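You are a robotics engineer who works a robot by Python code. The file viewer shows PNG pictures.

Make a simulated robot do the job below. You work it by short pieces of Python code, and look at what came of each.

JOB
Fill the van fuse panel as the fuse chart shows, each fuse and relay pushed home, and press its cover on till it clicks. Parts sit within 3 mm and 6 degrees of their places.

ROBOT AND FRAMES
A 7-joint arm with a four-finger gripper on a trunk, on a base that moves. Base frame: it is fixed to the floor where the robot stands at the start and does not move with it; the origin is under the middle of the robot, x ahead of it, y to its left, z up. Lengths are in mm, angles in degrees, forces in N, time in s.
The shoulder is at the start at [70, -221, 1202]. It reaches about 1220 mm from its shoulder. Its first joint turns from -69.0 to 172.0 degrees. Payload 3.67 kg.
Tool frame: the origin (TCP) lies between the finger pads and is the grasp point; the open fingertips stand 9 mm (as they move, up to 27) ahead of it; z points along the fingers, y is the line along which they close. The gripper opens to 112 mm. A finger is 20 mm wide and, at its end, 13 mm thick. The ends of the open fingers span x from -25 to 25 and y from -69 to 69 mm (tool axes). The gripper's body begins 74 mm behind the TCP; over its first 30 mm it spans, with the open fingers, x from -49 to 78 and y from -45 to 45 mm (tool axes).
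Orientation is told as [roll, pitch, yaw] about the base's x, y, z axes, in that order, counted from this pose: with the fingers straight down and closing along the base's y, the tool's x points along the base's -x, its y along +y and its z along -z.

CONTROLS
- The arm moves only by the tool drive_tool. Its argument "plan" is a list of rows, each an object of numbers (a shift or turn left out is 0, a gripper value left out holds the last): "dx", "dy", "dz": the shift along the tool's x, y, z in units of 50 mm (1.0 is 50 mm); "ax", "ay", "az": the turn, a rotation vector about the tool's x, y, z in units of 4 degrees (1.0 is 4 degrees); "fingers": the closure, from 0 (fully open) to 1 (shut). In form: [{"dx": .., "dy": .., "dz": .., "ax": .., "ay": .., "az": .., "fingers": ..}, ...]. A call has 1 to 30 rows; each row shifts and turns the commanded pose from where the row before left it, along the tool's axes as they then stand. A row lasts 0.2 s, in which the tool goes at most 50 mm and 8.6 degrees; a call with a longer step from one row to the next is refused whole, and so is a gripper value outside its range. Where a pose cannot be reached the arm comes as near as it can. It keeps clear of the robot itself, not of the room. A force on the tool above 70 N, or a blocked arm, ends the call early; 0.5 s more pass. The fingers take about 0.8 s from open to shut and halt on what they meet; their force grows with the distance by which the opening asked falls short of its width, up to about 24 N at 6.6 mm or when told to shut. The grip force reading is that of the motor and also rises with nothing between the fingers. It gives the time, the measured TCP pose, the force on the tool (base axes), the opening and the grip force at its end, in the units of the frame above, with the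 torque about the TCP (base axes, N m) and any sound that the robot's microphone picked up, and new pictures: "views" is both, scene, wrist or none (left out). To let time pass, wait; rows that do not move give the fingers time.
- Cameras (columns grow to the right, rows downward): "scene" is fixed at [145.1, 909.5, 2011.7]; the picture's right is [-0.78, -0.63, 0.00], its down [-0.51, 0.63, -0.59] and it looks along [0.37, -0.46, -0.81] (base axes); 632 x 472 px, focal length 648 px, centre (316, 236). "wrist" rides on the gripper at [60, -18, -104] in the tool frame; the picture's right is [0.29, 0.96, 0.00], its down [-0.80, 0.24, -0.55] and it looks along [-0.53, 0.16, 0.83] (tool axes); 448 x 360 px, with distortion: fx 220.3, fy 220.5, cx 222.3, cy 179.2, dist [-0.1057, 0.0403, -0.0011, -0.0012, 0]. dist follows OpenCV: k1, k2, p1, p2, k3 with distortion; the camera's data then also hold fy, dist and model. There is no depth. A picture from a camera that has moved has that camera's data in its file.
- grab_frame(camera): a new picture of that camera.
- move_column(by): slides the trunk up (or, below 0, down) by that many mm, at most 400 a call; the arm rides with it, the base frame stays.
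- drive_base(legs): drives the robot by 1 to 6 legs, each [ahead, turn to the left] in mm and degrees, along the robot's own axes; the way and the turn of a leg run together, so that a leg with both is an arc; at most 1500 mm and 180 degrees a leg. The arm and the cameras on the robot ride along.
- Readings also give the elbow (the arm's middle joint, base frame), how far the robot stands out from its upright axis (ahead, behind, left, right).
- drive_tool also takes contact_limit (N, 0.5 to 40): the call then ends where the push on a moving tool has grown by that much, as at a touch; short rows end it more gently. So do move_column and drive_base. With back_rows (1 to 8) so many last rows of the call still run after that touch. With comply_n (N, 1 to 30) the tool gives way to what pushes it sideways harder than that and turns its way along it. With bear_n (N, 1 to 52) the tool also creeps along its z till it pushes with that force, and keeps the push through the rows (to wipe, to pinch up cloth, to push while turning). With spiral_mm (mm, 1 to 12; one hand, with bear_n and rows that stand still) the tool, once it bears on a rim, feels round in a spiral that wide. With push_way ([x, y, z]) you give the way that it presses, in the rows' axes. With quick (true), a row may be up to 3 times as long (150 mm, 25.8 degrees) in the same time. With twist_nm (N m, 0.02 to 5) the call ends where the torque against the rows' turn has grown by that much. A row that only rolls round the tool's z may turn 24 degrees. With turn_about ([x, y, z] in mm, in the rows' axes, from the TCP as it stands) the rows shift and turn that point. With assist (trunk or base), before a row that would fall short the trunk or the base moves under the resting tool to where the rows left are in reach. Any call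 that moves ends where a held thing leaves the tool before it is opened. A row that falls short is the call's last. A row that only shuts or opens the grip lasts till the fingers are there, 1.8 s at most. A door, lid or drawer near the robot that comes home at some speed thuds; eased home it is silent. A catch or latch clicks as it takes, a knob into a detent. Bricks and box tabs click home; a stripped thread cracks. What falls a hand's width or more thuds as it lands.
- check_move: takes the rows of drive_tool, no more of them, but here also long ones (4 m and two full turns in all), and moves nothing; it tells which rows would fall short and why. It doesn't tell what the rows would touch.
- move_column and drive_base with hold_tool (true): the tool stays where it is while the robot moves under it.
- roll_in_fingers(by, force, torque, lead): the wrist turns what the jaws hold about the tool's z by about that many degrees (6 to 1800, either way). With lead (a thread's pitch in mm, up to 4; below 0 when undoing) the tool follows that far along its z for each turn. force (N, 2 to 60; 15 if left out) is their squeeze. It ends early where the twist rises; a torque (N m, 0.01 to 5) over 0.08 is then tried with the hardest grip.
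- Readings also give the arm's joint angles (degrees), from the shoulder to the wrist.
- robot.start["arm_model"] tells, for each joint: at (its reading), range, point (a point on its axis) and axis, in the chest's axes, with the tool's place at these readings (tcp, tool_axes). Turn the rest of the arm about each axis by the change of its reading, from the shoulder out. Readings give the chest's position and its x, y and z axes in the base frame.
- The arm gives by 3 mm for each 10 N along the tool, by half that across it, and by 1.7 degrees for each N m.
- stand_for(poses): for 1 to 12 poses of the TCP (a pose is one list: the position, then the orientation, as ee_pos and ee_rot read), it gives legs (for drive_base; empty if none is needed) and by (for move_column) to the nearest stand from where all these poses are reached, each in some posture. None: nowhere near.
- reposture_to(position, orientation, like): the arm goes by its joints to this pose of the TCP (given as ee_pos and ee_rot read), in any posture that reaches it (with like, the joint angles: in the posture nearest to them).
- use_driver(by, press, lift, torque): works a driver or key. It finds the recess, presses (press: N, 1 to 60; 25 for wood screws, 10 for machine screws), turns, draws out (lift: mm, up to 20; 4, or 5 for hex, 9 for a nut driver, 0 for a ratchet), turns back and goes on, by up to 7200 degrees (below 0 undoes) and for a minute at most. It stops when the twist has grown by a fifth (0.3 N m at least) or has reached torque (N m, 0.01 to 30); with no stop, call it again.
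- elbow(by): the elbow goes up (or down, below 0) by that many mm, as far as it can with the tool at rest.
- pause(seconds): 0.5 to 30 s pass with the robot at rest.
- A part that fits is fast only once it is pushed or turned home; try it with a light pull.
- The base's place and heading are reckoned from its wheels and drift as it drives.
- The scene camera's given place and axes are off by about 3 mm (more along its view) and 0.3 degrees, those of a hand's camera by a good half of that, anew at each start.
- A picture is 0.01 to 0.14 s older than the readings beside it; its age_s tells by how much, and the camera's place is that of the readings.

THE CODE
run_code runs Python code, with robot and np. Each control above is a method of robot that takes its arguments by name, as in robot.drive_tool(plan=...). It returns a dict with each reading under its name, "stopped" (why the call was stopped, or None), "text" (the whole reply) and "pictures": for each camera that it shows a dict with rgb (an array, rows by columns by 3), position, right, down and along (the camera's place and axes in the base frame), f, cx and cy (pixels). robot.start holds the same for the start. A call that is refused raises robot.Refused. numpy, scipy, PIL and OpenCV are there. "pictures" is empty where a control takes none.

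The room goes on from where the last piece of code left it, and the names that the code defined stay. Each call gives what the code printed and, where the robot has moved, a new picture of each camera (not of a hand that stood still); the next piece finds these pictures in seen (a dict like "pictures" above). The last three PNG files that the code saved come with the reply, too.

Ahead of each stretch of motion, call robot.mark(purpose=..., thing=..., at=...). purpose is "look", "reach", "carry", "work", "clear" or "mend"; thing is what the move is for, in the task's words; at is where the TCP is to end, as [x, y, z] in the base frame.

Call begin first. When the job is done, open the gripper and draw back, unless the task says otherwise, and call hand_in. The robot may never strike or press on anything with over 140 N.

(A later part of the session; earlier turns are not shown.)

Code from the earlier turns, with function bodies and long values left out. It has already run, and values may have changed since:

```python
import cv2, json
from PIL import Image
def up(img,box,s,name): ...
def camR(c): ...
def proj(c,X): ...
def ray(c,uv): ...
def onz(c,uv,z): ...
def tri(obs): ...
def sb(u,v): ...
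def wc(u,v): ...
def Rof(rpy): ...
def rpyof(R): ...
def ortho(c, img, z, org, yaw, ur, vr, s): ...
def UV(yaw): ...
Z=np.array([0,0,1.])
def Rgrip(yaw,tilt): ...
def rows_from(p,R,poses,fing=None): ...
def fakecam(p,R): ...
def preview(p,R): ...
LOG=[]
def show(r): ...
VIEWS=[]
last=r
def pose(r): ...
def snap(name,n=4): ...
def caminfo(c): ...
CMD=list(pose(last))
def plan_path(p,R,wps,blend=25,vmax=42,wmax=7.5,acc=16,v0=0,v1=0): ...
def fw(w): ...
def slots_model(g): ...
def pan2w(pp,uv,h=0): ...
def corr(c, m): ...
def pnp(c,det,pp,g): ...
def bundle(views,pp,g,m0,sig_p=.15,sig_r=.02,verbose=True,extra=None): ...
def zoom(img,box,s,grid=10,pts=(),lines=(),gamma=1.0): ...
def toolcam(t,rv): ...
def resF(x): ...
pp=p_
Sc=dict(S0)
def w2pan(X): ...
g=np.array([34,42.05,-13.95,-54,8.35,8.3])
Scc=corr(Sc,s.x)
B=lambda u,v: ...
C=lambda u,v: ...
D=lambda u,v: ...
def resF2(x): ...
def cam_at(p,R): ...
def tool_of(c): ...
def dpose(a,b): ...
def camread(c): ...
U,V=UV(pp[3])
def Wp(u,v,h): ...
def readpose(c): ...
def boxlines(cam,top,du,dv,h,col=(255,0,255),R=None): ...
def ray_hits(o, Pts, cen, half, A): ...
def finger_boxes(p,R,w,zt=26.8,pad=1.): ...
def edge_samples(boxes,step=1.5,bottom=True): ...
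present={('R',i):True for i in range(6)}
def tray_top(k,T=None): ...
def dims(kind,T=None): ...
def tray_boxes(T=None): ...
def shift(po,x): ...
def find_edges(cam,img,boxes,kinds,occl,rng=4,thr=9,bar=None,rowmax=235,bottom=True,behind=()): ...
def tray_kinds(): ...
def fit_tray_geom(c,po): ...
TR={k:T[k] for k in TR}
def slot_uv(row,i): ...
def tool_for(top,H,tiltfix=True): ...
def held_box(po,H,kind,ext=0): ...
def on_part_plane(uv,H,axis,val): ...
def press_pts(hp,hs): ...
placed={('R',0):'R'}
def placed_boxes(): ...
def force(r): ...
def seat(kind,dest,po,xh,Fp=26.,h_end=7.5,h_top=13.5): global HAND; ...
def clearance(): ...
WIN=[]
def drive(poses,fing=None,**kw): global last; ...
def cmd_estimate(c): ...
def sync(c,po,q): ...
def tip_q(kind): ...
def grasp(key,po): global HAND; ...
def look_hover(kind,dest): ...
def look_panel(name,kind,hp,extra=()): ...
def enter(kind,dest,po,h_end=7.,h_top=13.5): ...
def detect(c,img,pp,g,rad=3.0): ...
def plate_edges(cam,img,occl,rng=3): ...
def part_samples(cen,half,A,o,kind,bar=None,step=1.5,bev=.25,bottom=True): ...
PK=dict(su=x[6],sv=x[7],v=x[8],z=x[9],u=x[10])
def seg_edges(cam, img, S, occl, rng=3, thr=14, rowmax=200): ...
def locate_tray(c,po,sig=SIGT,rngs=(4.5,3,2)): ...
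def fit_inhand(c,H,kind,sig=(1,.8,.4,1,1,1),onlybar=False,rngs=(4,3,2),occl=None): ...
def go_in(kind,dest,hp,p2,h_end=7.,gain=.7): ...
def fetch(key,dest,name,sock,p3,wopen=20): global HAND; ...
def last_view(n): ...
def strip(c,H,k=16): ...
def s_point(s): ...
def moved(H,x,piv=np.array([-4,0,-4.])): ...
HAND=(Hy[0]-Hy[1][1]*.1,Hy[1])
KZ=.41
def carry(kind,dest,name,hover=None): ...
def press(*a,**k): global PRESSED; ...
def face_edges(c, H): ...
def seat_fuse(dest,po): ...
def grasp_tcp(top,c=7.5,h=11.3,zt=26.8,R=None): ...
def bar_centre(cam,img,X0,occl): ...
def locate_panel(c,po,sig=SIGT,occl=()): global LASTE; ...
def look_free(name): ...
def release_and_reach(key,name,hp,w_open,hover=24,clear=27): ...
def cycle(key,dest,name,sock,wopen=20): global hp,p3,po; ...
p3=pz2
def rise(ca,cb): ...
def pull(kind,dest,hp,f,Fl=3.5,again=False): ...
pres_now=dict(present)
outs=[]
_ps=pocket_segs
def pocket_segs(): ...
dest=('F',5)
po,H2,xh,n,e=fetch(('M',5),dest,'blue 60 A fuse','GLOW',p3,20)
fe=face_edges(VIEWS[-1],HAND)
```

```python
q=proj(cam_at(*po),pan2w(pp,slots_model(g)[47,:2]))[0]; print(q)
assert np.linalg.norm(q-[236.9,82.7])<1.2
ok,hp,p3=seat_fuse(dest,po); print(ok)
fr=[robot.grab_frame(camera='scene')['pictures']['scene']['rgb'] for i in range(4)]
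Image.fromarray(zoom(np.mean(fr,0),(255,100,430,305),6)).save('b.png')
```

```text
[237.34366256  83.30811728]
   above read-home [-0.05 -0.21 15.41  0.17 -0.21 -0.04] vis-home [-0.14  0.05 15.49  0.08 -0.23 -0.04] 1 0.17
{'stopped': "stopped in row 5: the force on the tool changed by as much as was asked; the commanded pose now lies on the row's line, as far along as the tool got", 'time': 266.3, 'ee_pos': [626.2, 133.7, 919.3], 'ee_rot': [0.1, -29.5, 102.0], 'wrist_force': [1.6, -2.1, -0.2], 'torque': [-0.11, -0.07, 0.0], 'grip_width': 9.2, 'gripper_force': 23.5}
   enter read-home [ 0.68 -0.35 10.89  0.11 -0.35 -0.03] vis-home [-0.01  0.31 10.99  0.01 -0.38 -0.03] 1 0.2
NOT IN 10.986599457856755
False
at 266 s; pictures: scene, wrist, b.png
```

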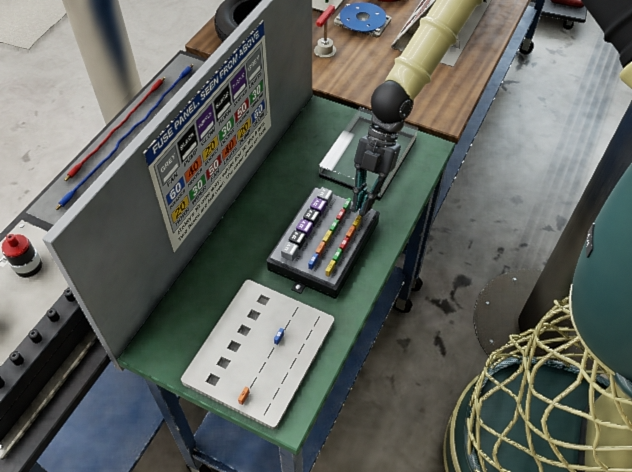

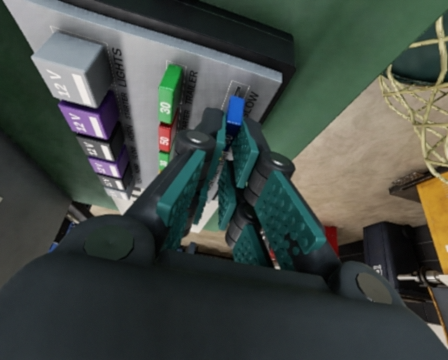

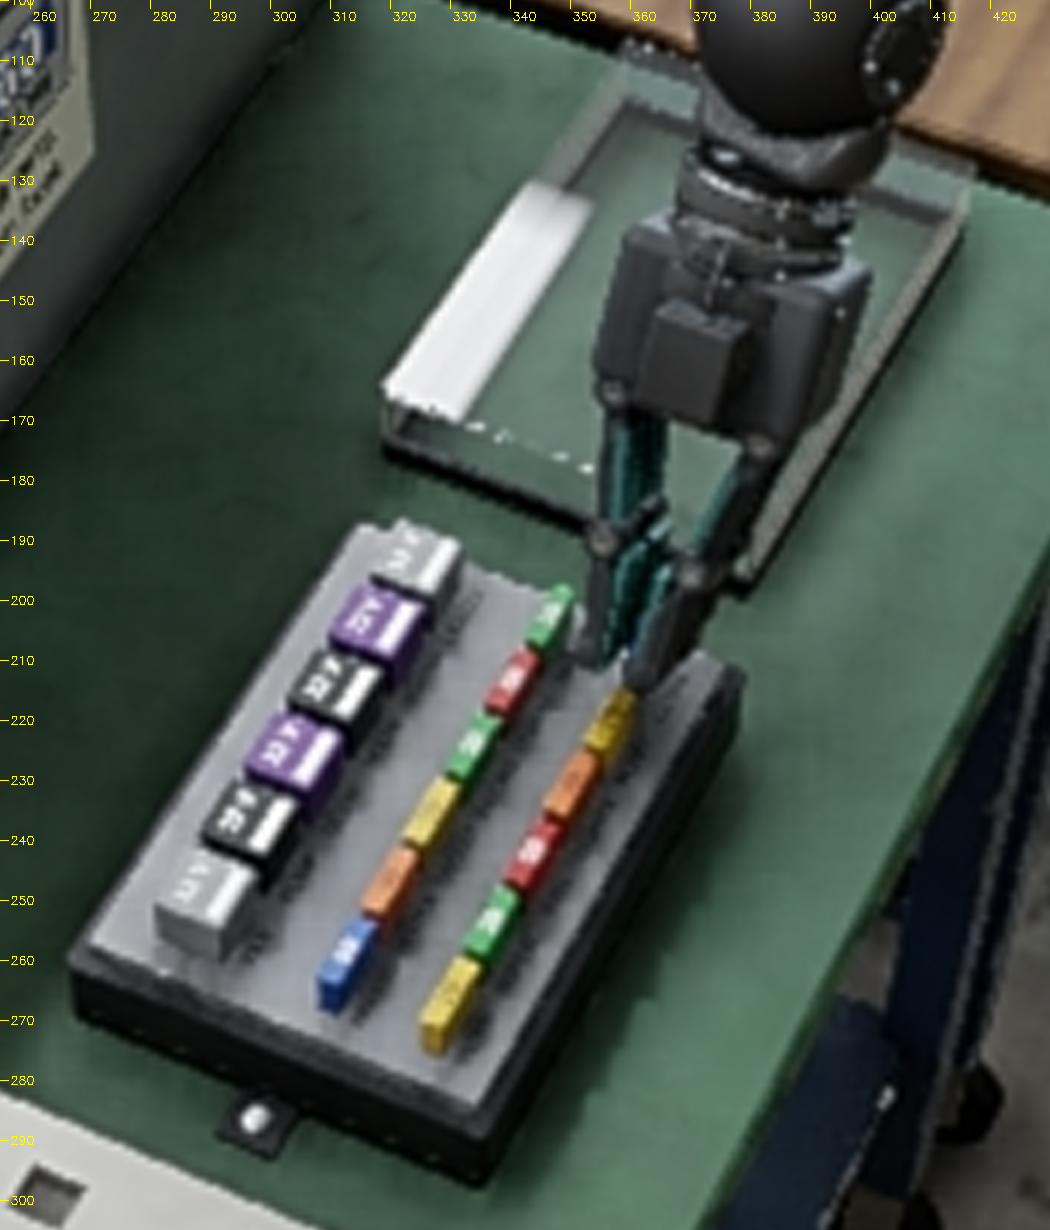

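```python
print(force(last),dpose(CMD,hp))
Image.fromarray(np.hstack([strip(v,HAND,16) for v in VIEWS[-3:]])).save('a.png')
v=VIEWS[-1]; cam=cam_at(*p3); sl=slots_model(g)
pts=[proj(cam,pan2w(pp,sl[47,:2]+[d,0]))[0] for d in(-4.6,4.6)]
Image.fromarray(zoom(v['rgb'],(210,65,265,125),16,pts=pts,gamma=.8)).save('b.png')
```

```text
[-2.38838823  1.12498962 -0.2       ] [-0.01  0.31 11.07  0.    0.    0.  ]
at 266 s; pictures: a.png, b.png
```

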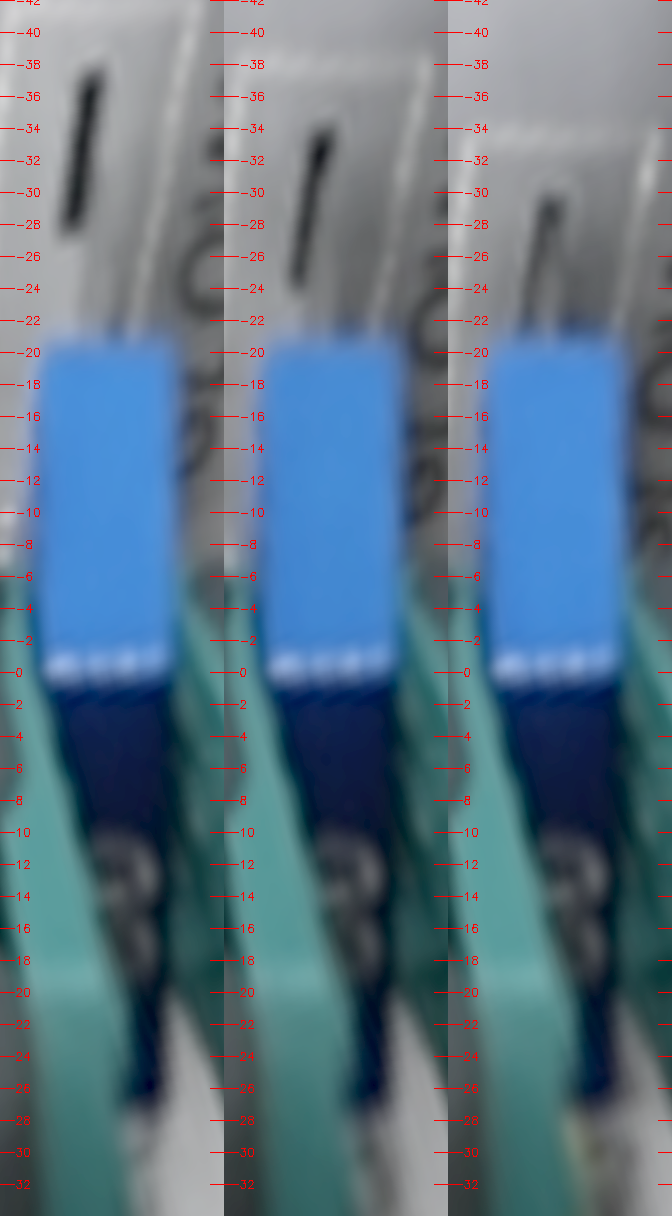

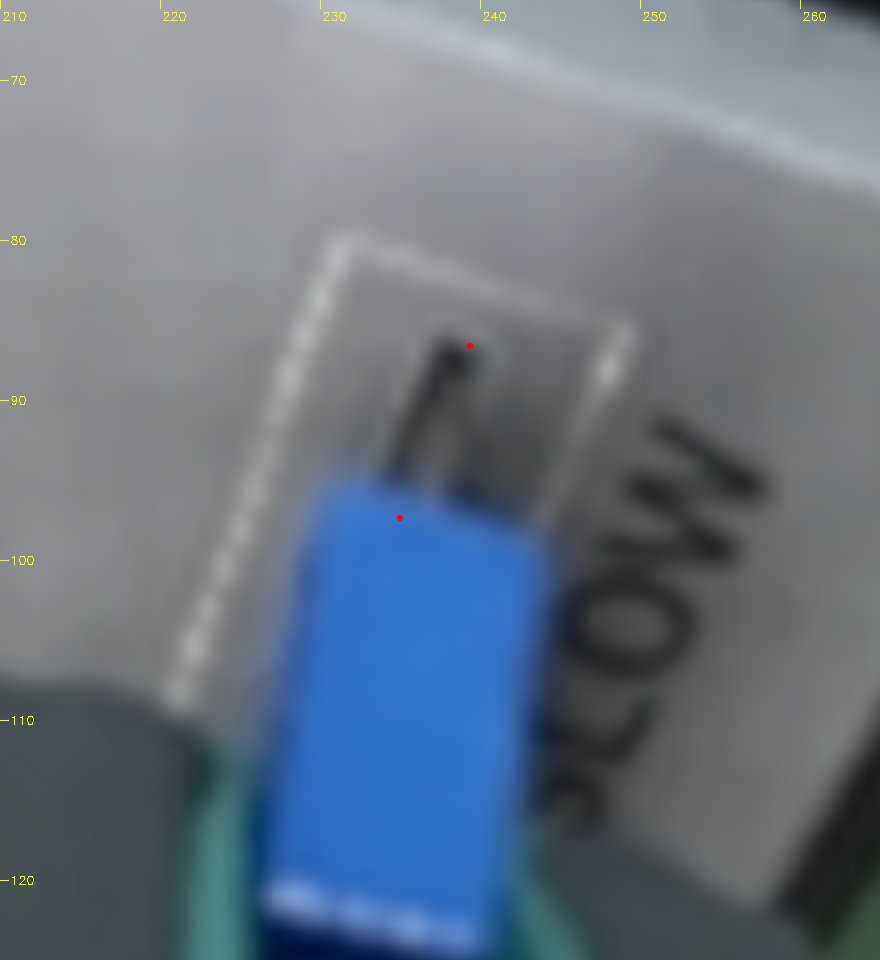

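```python
p0=CMD[0]-U*.5+V*.3
r=drive([(p0-Z*d,CMD[1]) for d in(.5,2,3.5,4.5,4.5)],contact_limit=12); show(r); print(force(r))
c,p2=look_panel('enter','M',hp,placed_boxes())
if r['stopped']: CMD[:]=[p2[0]-Z*force(r)[2]*KZ,CMD[1]]
assert p2[0][2]-hp[0][2]<9.8
r,f,heard,p3=press('M',dest,hp,p2,r,Fp=23)
assert heard and p3[0][2]-hp[0][2]<1.5
ok,p3=pull('M',dest,hp,f); print(ok)
```

```text
{'stopped': None, 'time': 267.5, 'ee_pos': [627.5, 133.2, 914.7], 'ee_rot': [0.3, -29.4, 101.9], 'wrist_force': [-1.0, -2.9, 3.6], 'torque': [-0.17, 0.04, 0.03], 'grip_width': 9.2, 'gripper_force': 24.2}
[-2.62644092 -1.58486847  3.6       ]
   enter read-home [-0.18  0.15  7.06  0.2  -0.42 -0.  ] vis-home [-0.05  0.4   7.62  0.14 -0.44 -0.04] 1 0.21
press F(u,v,z) [ 0.9  0.9 25.5] ['heard: snap'] None 9.2
   pressed read-home [-0.44 -0.62 -0.12 -0.25  0.07 -0.07] vis-home [-0.79 -0.14  0.56 -0.33  0.05 -0.08] 1 0.21
pull F [ 0.7  0.3 -2.6] [] None
   pulled read-home [-1.06 -0.22  0.96  0.14 -0.15 -0.03] vis-home [-0.69  0.21  0.77  0.09 -0.17 -0.06] 1 0.21
rose by 0.2
True
at 270 s; pictures: scene, wrist, c.png
```

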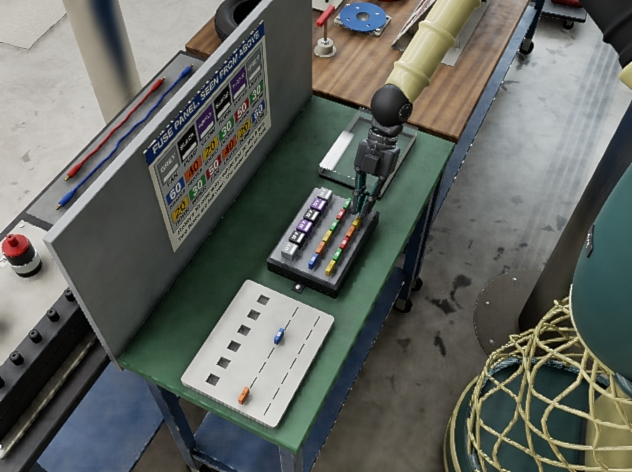

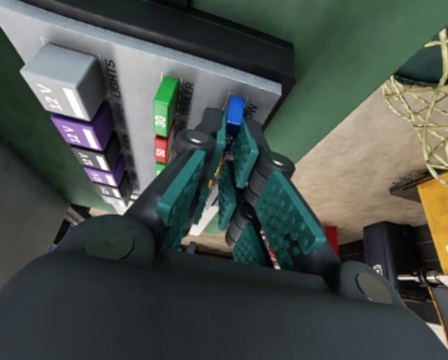

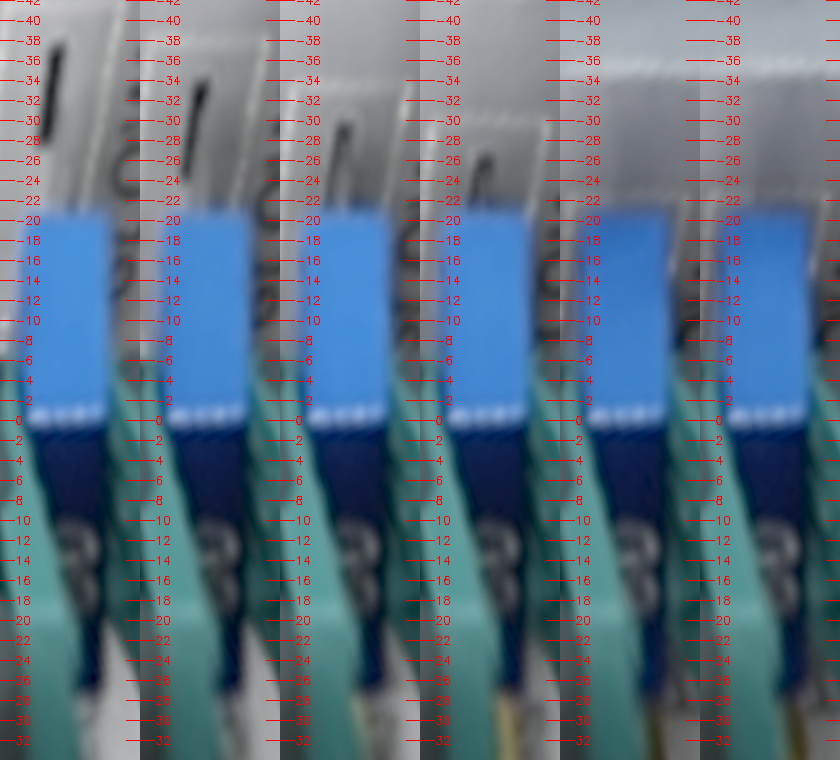

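```python
placed[dest]='M'
Image.fromarray(zoom(Sc['rgb'],(305,95,430,210),10,gamma=.8)).save('a.png')
Image.fromarray(np.hstack([zoom(VIEWS[0]['rgb'],(95,110,165,210),9,gamma=.8),zoom(VIEWS[1]['rgb'],(0,0,140,100),9,gamma=.8)[:, :1200]])).save('b.png')
fr=[robot.grab_frame(camera='scene')['pictures']['scene']['rgb'] for i in range(4)]; Snow=np.mean(fr,0)
Image.fromarray(zoom(Snow,(305,95,430,210),10,gamma=.8)).save('c.png')
```

```text
at 270 s; pictures: a.png, b.png, c.png
```

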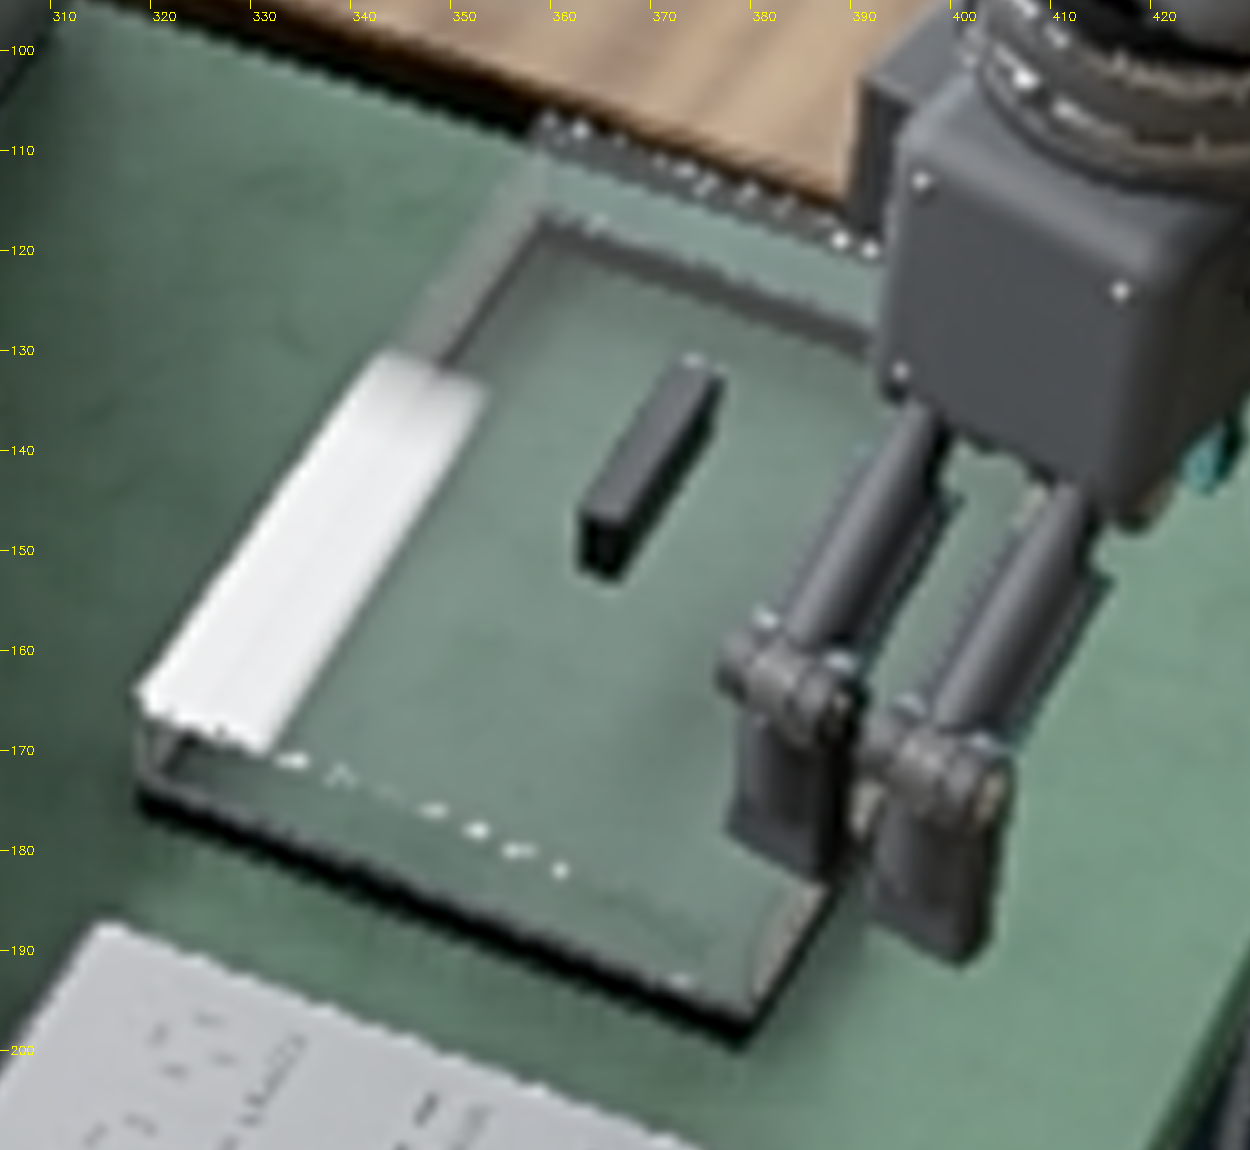

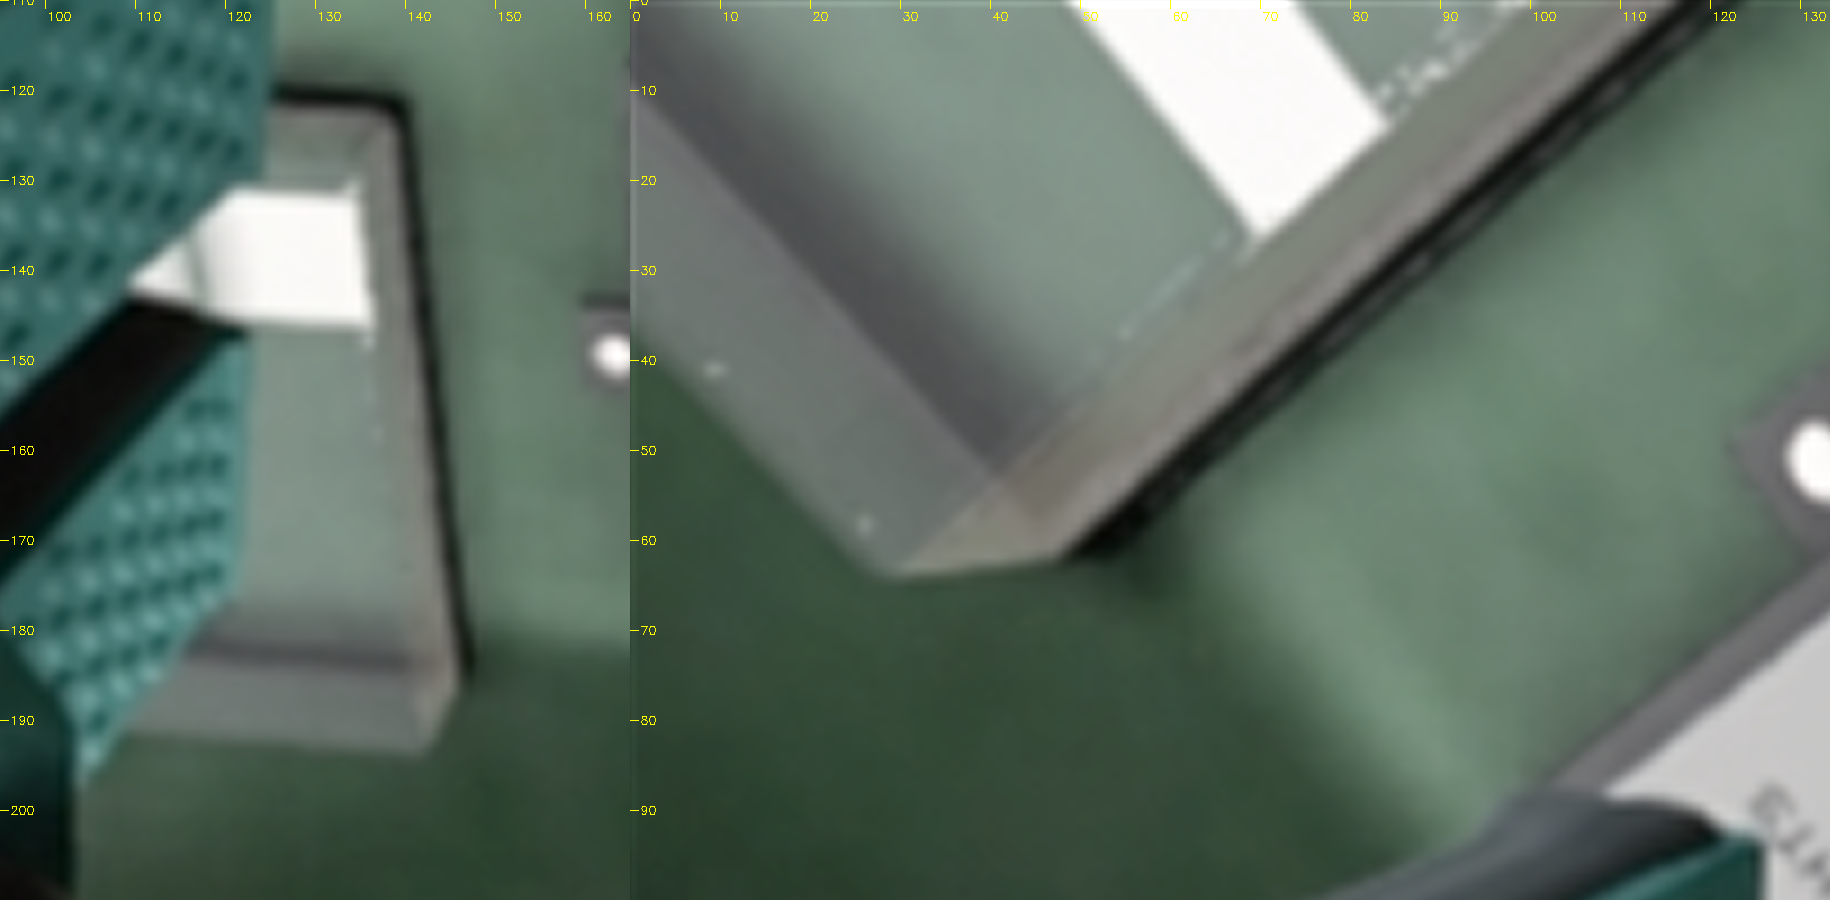

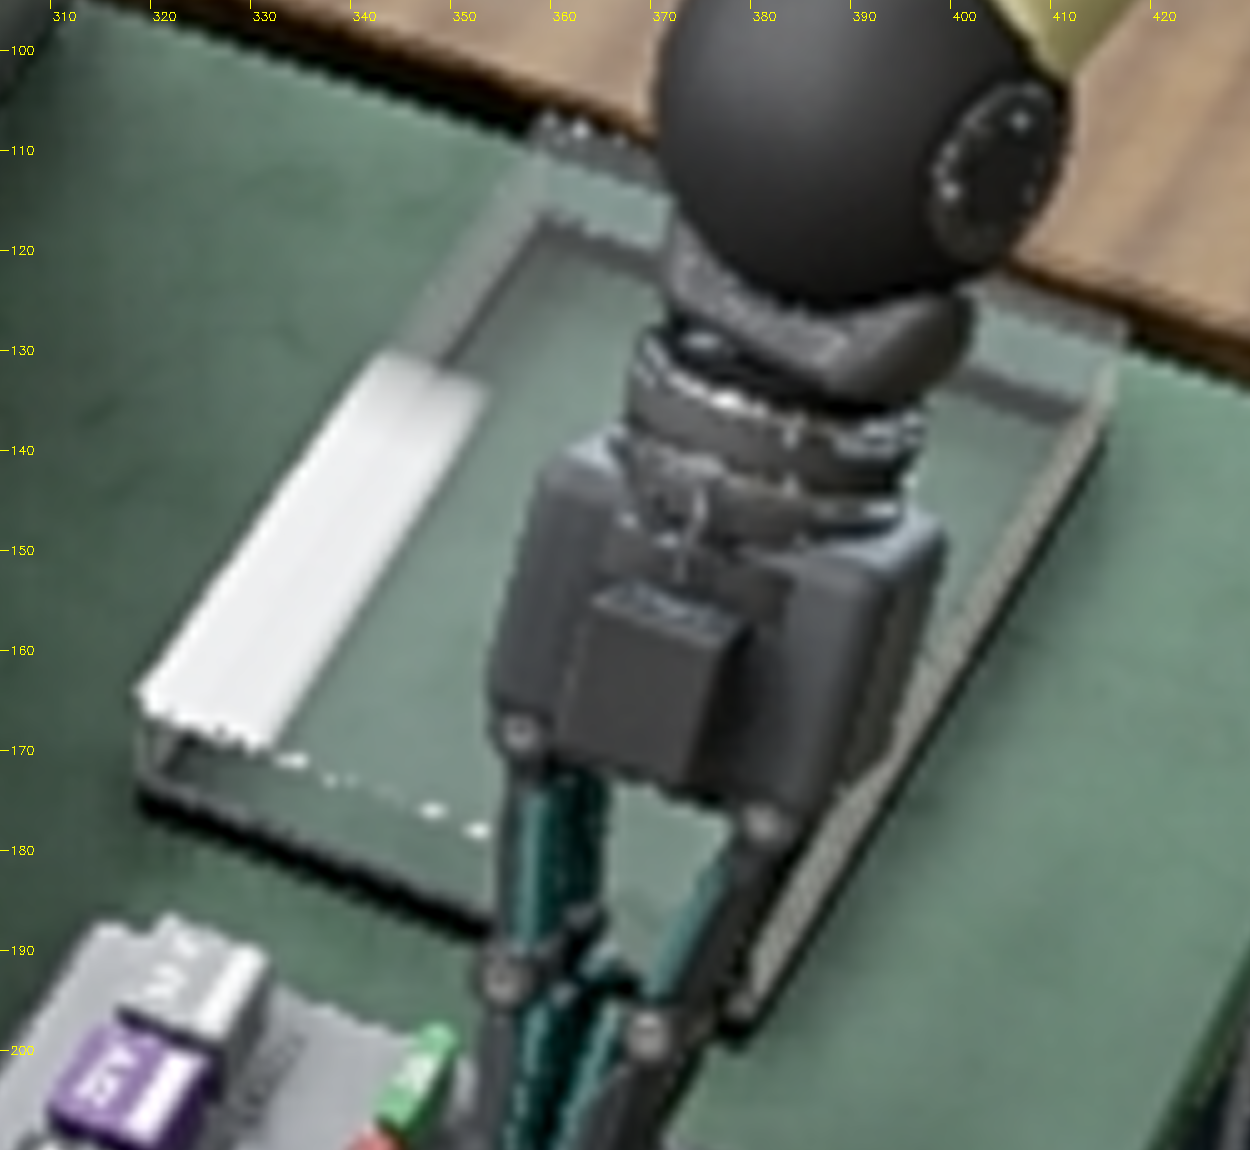

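```python
v1=VIEWS[0]['cc'];v2=VIEWS[1]['cc']
A_=lambda u,v:np.array([305+u/10,95+v/10]); B1=lambda u,v:np.array([95+u/9,110+v/9]); B2=lambda u,v:np.array([(u-630)/9,v/9])
for n,o in [('rim far-left bottom',[(Scc,A_(135,808)),(v1,B1(478,665)),(v2,B2(1130,555))]),('rim near-left bottom',[(Scc,A_(742,1056)),(v1,B1(412,90))]),('top far-left',[(Scc,A_(130,697)),(v1,B1(427,758)),(v2,B2(885,583))])]:
    X,e=tri(o); print(n,np.round(w2pan(X)[0],1),e)
for zz in(-42,-40):
    print(zz,np.round(w2pan(onz(Scc,[A_(135,808),A_(742,1056),A_(1112,452)],pp[2]+zz)),1).tolist())
for zz in(0,4,8):
    print('top',zz,np.round(w2pan(onz(Scc,[A_(130,697),A_(545,112),A_(1134,325)],pp[2]+zz)),1).tolist(),'handle base',np.round(w2pan(onz(Scc,[A_(577,568),A_(617,585)],pp[2]+zz)),1).tolist())
for zz in(20,24,28,32):
    print('handle top',zz,np.round(w2pan(onz(Scc,[A_(578,510),A_(622,524),A_(724,372),A_(682,355)],pp[2]+zz))[:,:2],1).tolist())
# the panel's housing
v=last_view('hover R5'); rp=readpose(v); pz=locate_panel(v,rp,occl=finger_boxes(*rp,28,pad=3))[0]; c5=cam_at(*pz)
v=last_view('hover F5'); rp=readpose(v); pz=locate_panel(v,rp,occl=finger_boxes(*rp,9,pad=3))[0]; cF=cam_at(*pz)
v=last_view('hover M5'); rp=readpose(v); pz=locate_panel(v,rp,occl=finger_boxes(*rp,9,pad=3))[0]; cM=cam_at(*pz)
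print('ledge near-right',w2pan(tri([(c5,np.array([416,104.7])),(cF,np.array([293.3,61])),(cM,np.array([347.5,81]))])[0]))
print('housing bottom near-right',w2pan(tri([(c5,np.array([402,70.5])),(cF,np.array([291,28])),(cM,np.array([339.5,46.5]))])[0]))
print('ledge far-right',w2pan(onz(c5,(188,17),pp[2]-10)))
```

```text
rim far-left bottom [-176.3  100.1  -43.2] [array([0.5, 0.8]), array([-0.3, -0.4]), array([-2.2,  1.2])]
rim near-left bottom [-175.8  -60.4  -47.3] [array([0.1, 0.2]), array([-0.1,  0.3])]
top far-left [-179.7  104.6   -6.3] [array([0. , 0.1]), array([-0. , -0.3]), array([-0.8,  0.5])]
-42 [[-177.1, 101.9, -42.0], [-171.9, -61.2, -42.0], [-397.1, -66.6, -42.0]]
-40 [[-175.5, 101.1, -40.0], [-170.3, -61.7, -40.0], [-395.2, -67.1, -40.0]]
top 0 [[-174.7, 102.3, -0.0], [-403.9, 97.5, -0.0], [-399.7, -65.8, -0.0]] handle base [[-261.1, 24.4, -0.0], [-260.3, 13.5, -0.0]]
top 4 [[-171.4, 100.7, 4.0], [-399.8, 95.9, 4.0], [-395.6, -66.8, 4.0]] handle base [[-257.5, 23.1, 4.0], [-256.7, 12.2, 4.0]]
top 8 [[-168.1, 99.0, 8.0], [-395.7, 94.3, 8.0], [-391.5, -67.8, 8.0]] handle base [[-253.9, 21.7, 8.0], [-253.1, 10.9, 8.0]]
handle top 20 [[-260.6, 25.3], [-261.2, 14.0], [-319.1, 12.5], [-319.8, 24.0]]
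handle top 24 [[-257.0, 23.9], [-257.5, 12.6], [-315.2, 11.2], [-316.0, 22.6]]
handle top 28 [[-253.3, 22.5], [-253.8, 11.3], [-311.4, 9.8], [-312.1, 21.3]]
handle top 32 [[-249.7, 21.1], [-250.2, 10.0], [-307.5, 8.5], [-308.2, 19.9]]
ledge near-right [[-115.39731713  -83.08154263   -9.80830954]]
housing bottom near-right [[-115.90046626  -82.43984023  -47.99599593]]
ledge far-right [[-115.94100896   83.23412307  -10.        ]]
at 270 s; pictures: none, as the robot has not moved
```

```python
import re
rows=[]
for t in LOG:
    m1=re.search(r'ee_pos: (\[.*?\])',t); m2=re.search(r'elbow: (\[.*?\])',t); m3=re.search(r'joint angles: (\[.*?\])',t)
    rows.append((eval(m1.group(1)),eval(m2.group(1)),eval(m3.group(1))))
for r_ in rows[-60::6]+[rows[-1]]: print(r_)
# the post's left outline in the scene picture
for uv in[(519,318),(550,252),(590,172),(631,97)]:
    d=ray(Scc,uv)[0]; o=Scc['position']; n=np.array([-d[1],d[0]])/np.hypot(d[0],d[1]); t=((np.array([230,-435])-o[:2])@d[:2])/(d[0]**2+d[1]**2)
    print(uv,'radius',round(abs((np.array([230,-435])-o[:2])@n),1),'at z',round(o[2]+t*d[2]))
RV=Rgrip(pp[3]-1.3,0); hc=Wp(-294,19.5,-5)
print(robot.check_move(plan=rows_from(CMD[0],CMD[1],[(CMD[0]+Z*45,CMD[1]),(hc+Z*80,RV),(hc+Z*29,RV)]))['text'])
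fr=robot.grab_frame(camera='scene')['pictures']['scene']['rgb']
Image.fromarray(zoom(fr,(380,0,632,330),4,grid=20)).save('a.png')
```

```text
([666.1, 140.4, 914.3], [603.2, -363.7, 1364.2], [118.3, 43.8, 42.0, 116.3, -63.4, -30.1, -33.2])
([510.3, 570.6, 879.6], [568.6, 79.5, 1361.0], [110.8, -6.2, 50.0, 90.0, -61.0, -20.8, -3.7])
([591.9, 302.1, 911.0], [623.8, -173.0, 1417.2], [118.6, 21.7, 42.4, 114.1, -66.9, -18.5, -12.4])
([599.5, 264.6, 919.5], [620.5, -218.1, 1417.1], [119.7, 26.4, 41.8, 116.7, -67.6, -20.0, -14.6])
([567.4, 546.2, 905.5], [597.4, 27.8, 1351.4], [109.3, 0.2, 53.3, 88.7, -58.9, -26.6, -11.3])
([606.1, 231.1, 909.2], [621.1, -245.9, 1410.5], [120.0, 29.6, 39.8, 118.2, -68.6, -19.5, -16.9])
([611.3, 198.8, 927.0], [609.3, -297.6, 1402.1], [121.0, 35.3, 41.0, 120.0, -68.0, -24.0, -20.0])
([503.4, 604.8, 905.4], [564.7, 94.2, 1353.4], [109.8, -7.4, 54.1, 86.1, -61.1, -25.7, -3.6])
([618.5, 166.2, 912.2], [609.6, -324.9, 1388.2], [120.2, 38.9, 39.3, 120.8, -69.7, -23.9, -22.5])
([626.3, 132.9, 928.7], [595.1, -372.6, 1382.6], [121.6, 44.4, 40.1, 122.0, -67.5, -28.8, -26.8])
([626.2, 132.9, 909.5], [599.4, -367.7, 1379.2], [120.6, 43.5, 38.7, 121.6, -68.5, -26.5, -26.8])
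(519, 318) radius 55.9 at z -16
(550, 252) radius 64.7 at z 388
(590, 172) radius 67.2 at z 751
(631, 97) radius 62.2 at z 1008
every row is in reach
at 270 s; pictures: scene, wrist, a.png
```

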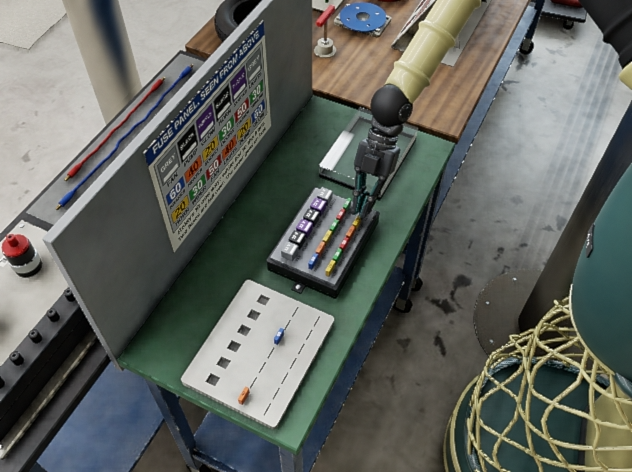

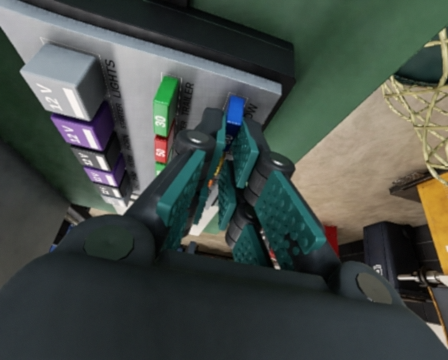

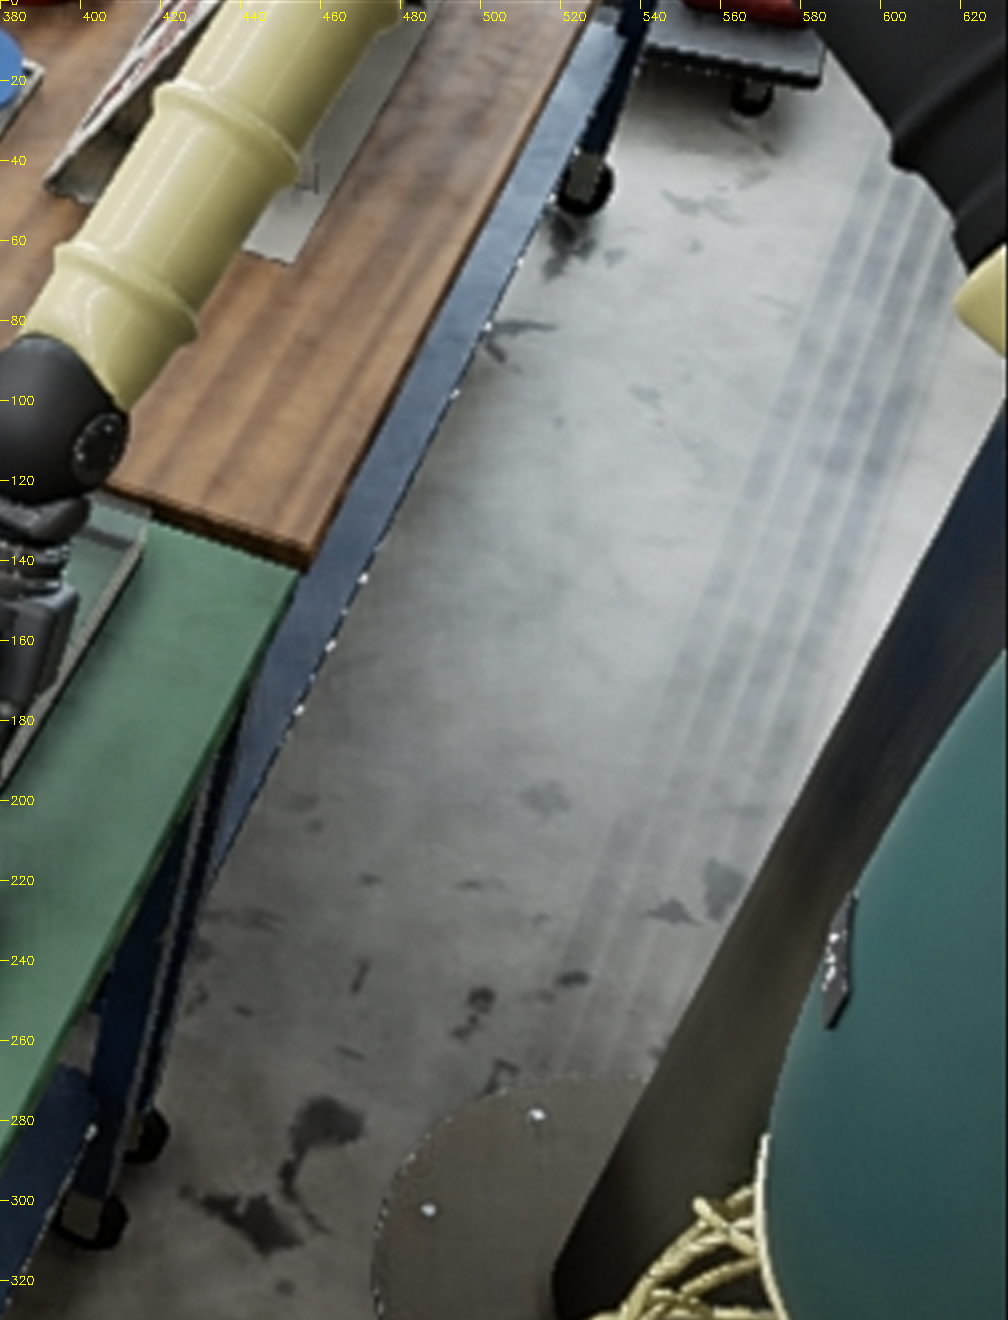

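```python
print([r_ for r_ in rows if r_[0][0]>715][-1])
here=(p3[0],CMD[1])
robot.mark(purpose='clear',thing='blue 60 A fuse',at=list(p3[0]+Z*30))
drive([here,here],fing=[None,fw(20)])
robot.mark(purpose='reach',thing='cover handle',at=list(hc+Z*29))
ps,pk=plan_path(*CMD,[(p3[0]+Z*34,CMD[1]),(Wp(-205,-8,112),Rgrip(pp[3]-.6,6))],blend=[14],acc=11)
r=drive(ps,fing=[fw(50) if k>1.15 else None for k in pk]); show(r); print(r['elbow'],r['joint angles'])
def post_gap(r):
    S_=np.array([147,-180.]); E_=np.array(r['elbow'][:2]); d=(E_-S_)/np.linalg.norm(E_-S_); w=np.array([230,-435])-S_
    return round(abs(w[0]*d[1]-w[1]*d[0])-65-60)
print('gap to post',post_gap(r))
c=snap('cover a'); rp=readpose(c); print(dpose(rp,CMD)); cmd_estimate(c)
Image.fromarray(zoom(c['rgb'],(0,0,448,280),3,grid=20,gamma=.8)).save('a.png')
```

```text
([721.0, 152.5, 914.8], [621.3, -359.6, 1331.9], [112.7, 43.8, 48.1, 108.3, -60.4, -35.3, -39.0])
{'stopped': None, 'time': 273.0, 'ee_pos': [697.0, 26.8, 978.8], 'ee_rot': [0.0, -6.2, 101.4], 'wrist_force': [-1.3, 0.8, 0.0], 'torque': [0.01, 0.02, -0.04], 'grip_width': 50.0, 'gripper_force': 0.0}
[554.9, -379.2, 1450.1] [133.7, 42.6, 32.7, 117.3, -66.3, -51.3, -29.4]
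gap to post 68
[ 1.19  0.46  2.37 -0.04  0.11 -0.04]
at 273 s; pictures: scene, wrist, a.png
```

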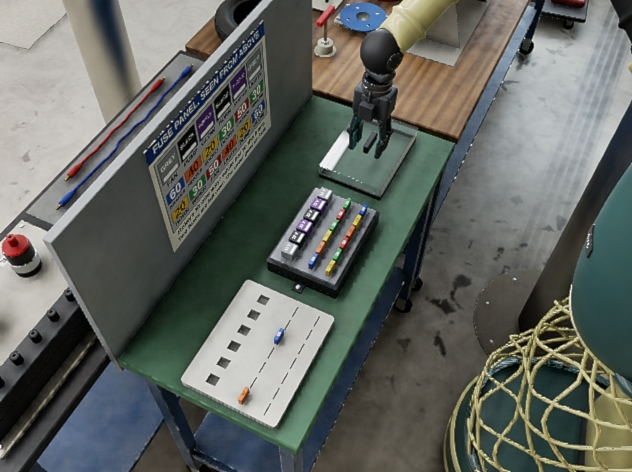

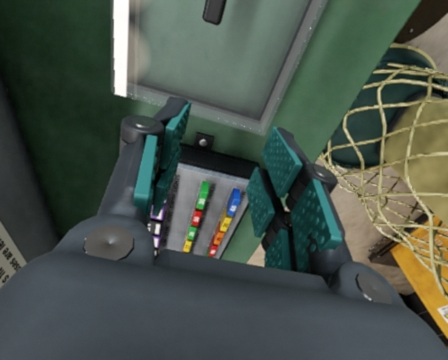

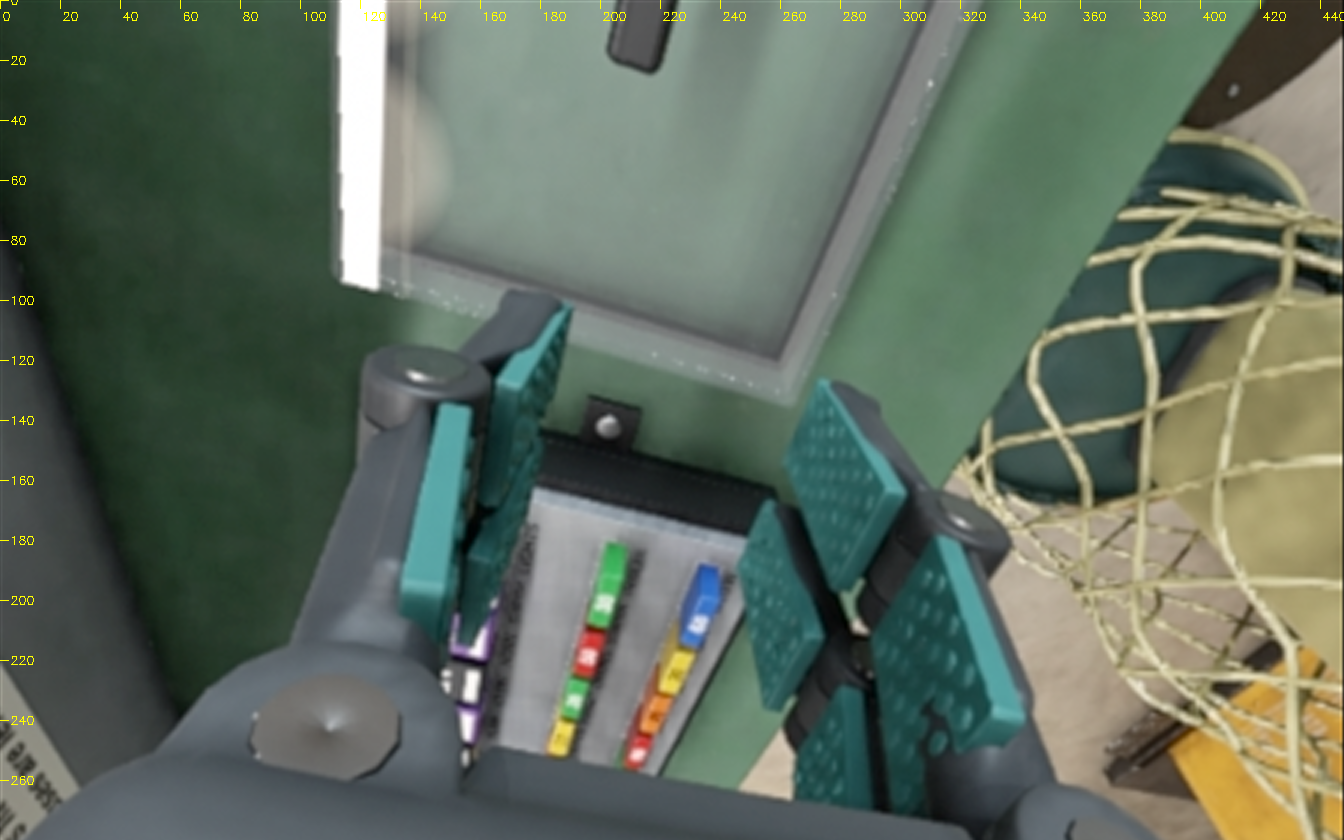

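```python
CMD[:]=cmd_estimate(c); WIN.pop()
ps,pk=plan_path(*CMD,[(Wp(-284,18,82),RV),(Wp(-294,19.5,58),RV)],blend=[12],acc=9)
r=drive(ps+[ps[-1]]); show(r); print(r['elbow'],r['joint angles'],'gap to post',post_gap(r))
c=snap('cover b'); rp=readpose(c); print(dpose(rp,CMD))
Image.fromarray(zoom(c['rgb'],(0,0,448,280),3,grid=20,gamma=.8)).save('a.png')
Image.fromarray(zoom(c['rgb'],(180,30,290,190),8,gamma=.7)).save('b.png')
Image.fromarray(zoom(VIEWS[-2]['rgb'],(100,0,330,150),6,gamma=.9)).save('c.png')
```

```text
{'stopped': None, 'time': 275.4, 'ee_pos': [741.4, -56.3, 921.5], 'ee_rot': [0.1, 0.0, 101.1], 'wrist_force': [-0.4, 0.3, -0.8], 'torque': [0.02, 0.01, 0.01], 'grip_width': 50.0, 'gripper_force': 0.1}
[559.5, -393.1, 1429.3] [131.8, 45.0, 26.0, 113.5, -71.8, -52.3, -33.8] gap to post 63
[-0.32 -1.42 -1.64  0.08 -0.01  0.25]
at 275 s; pictures: scene, wrist, a.png, b.png, c.png
```

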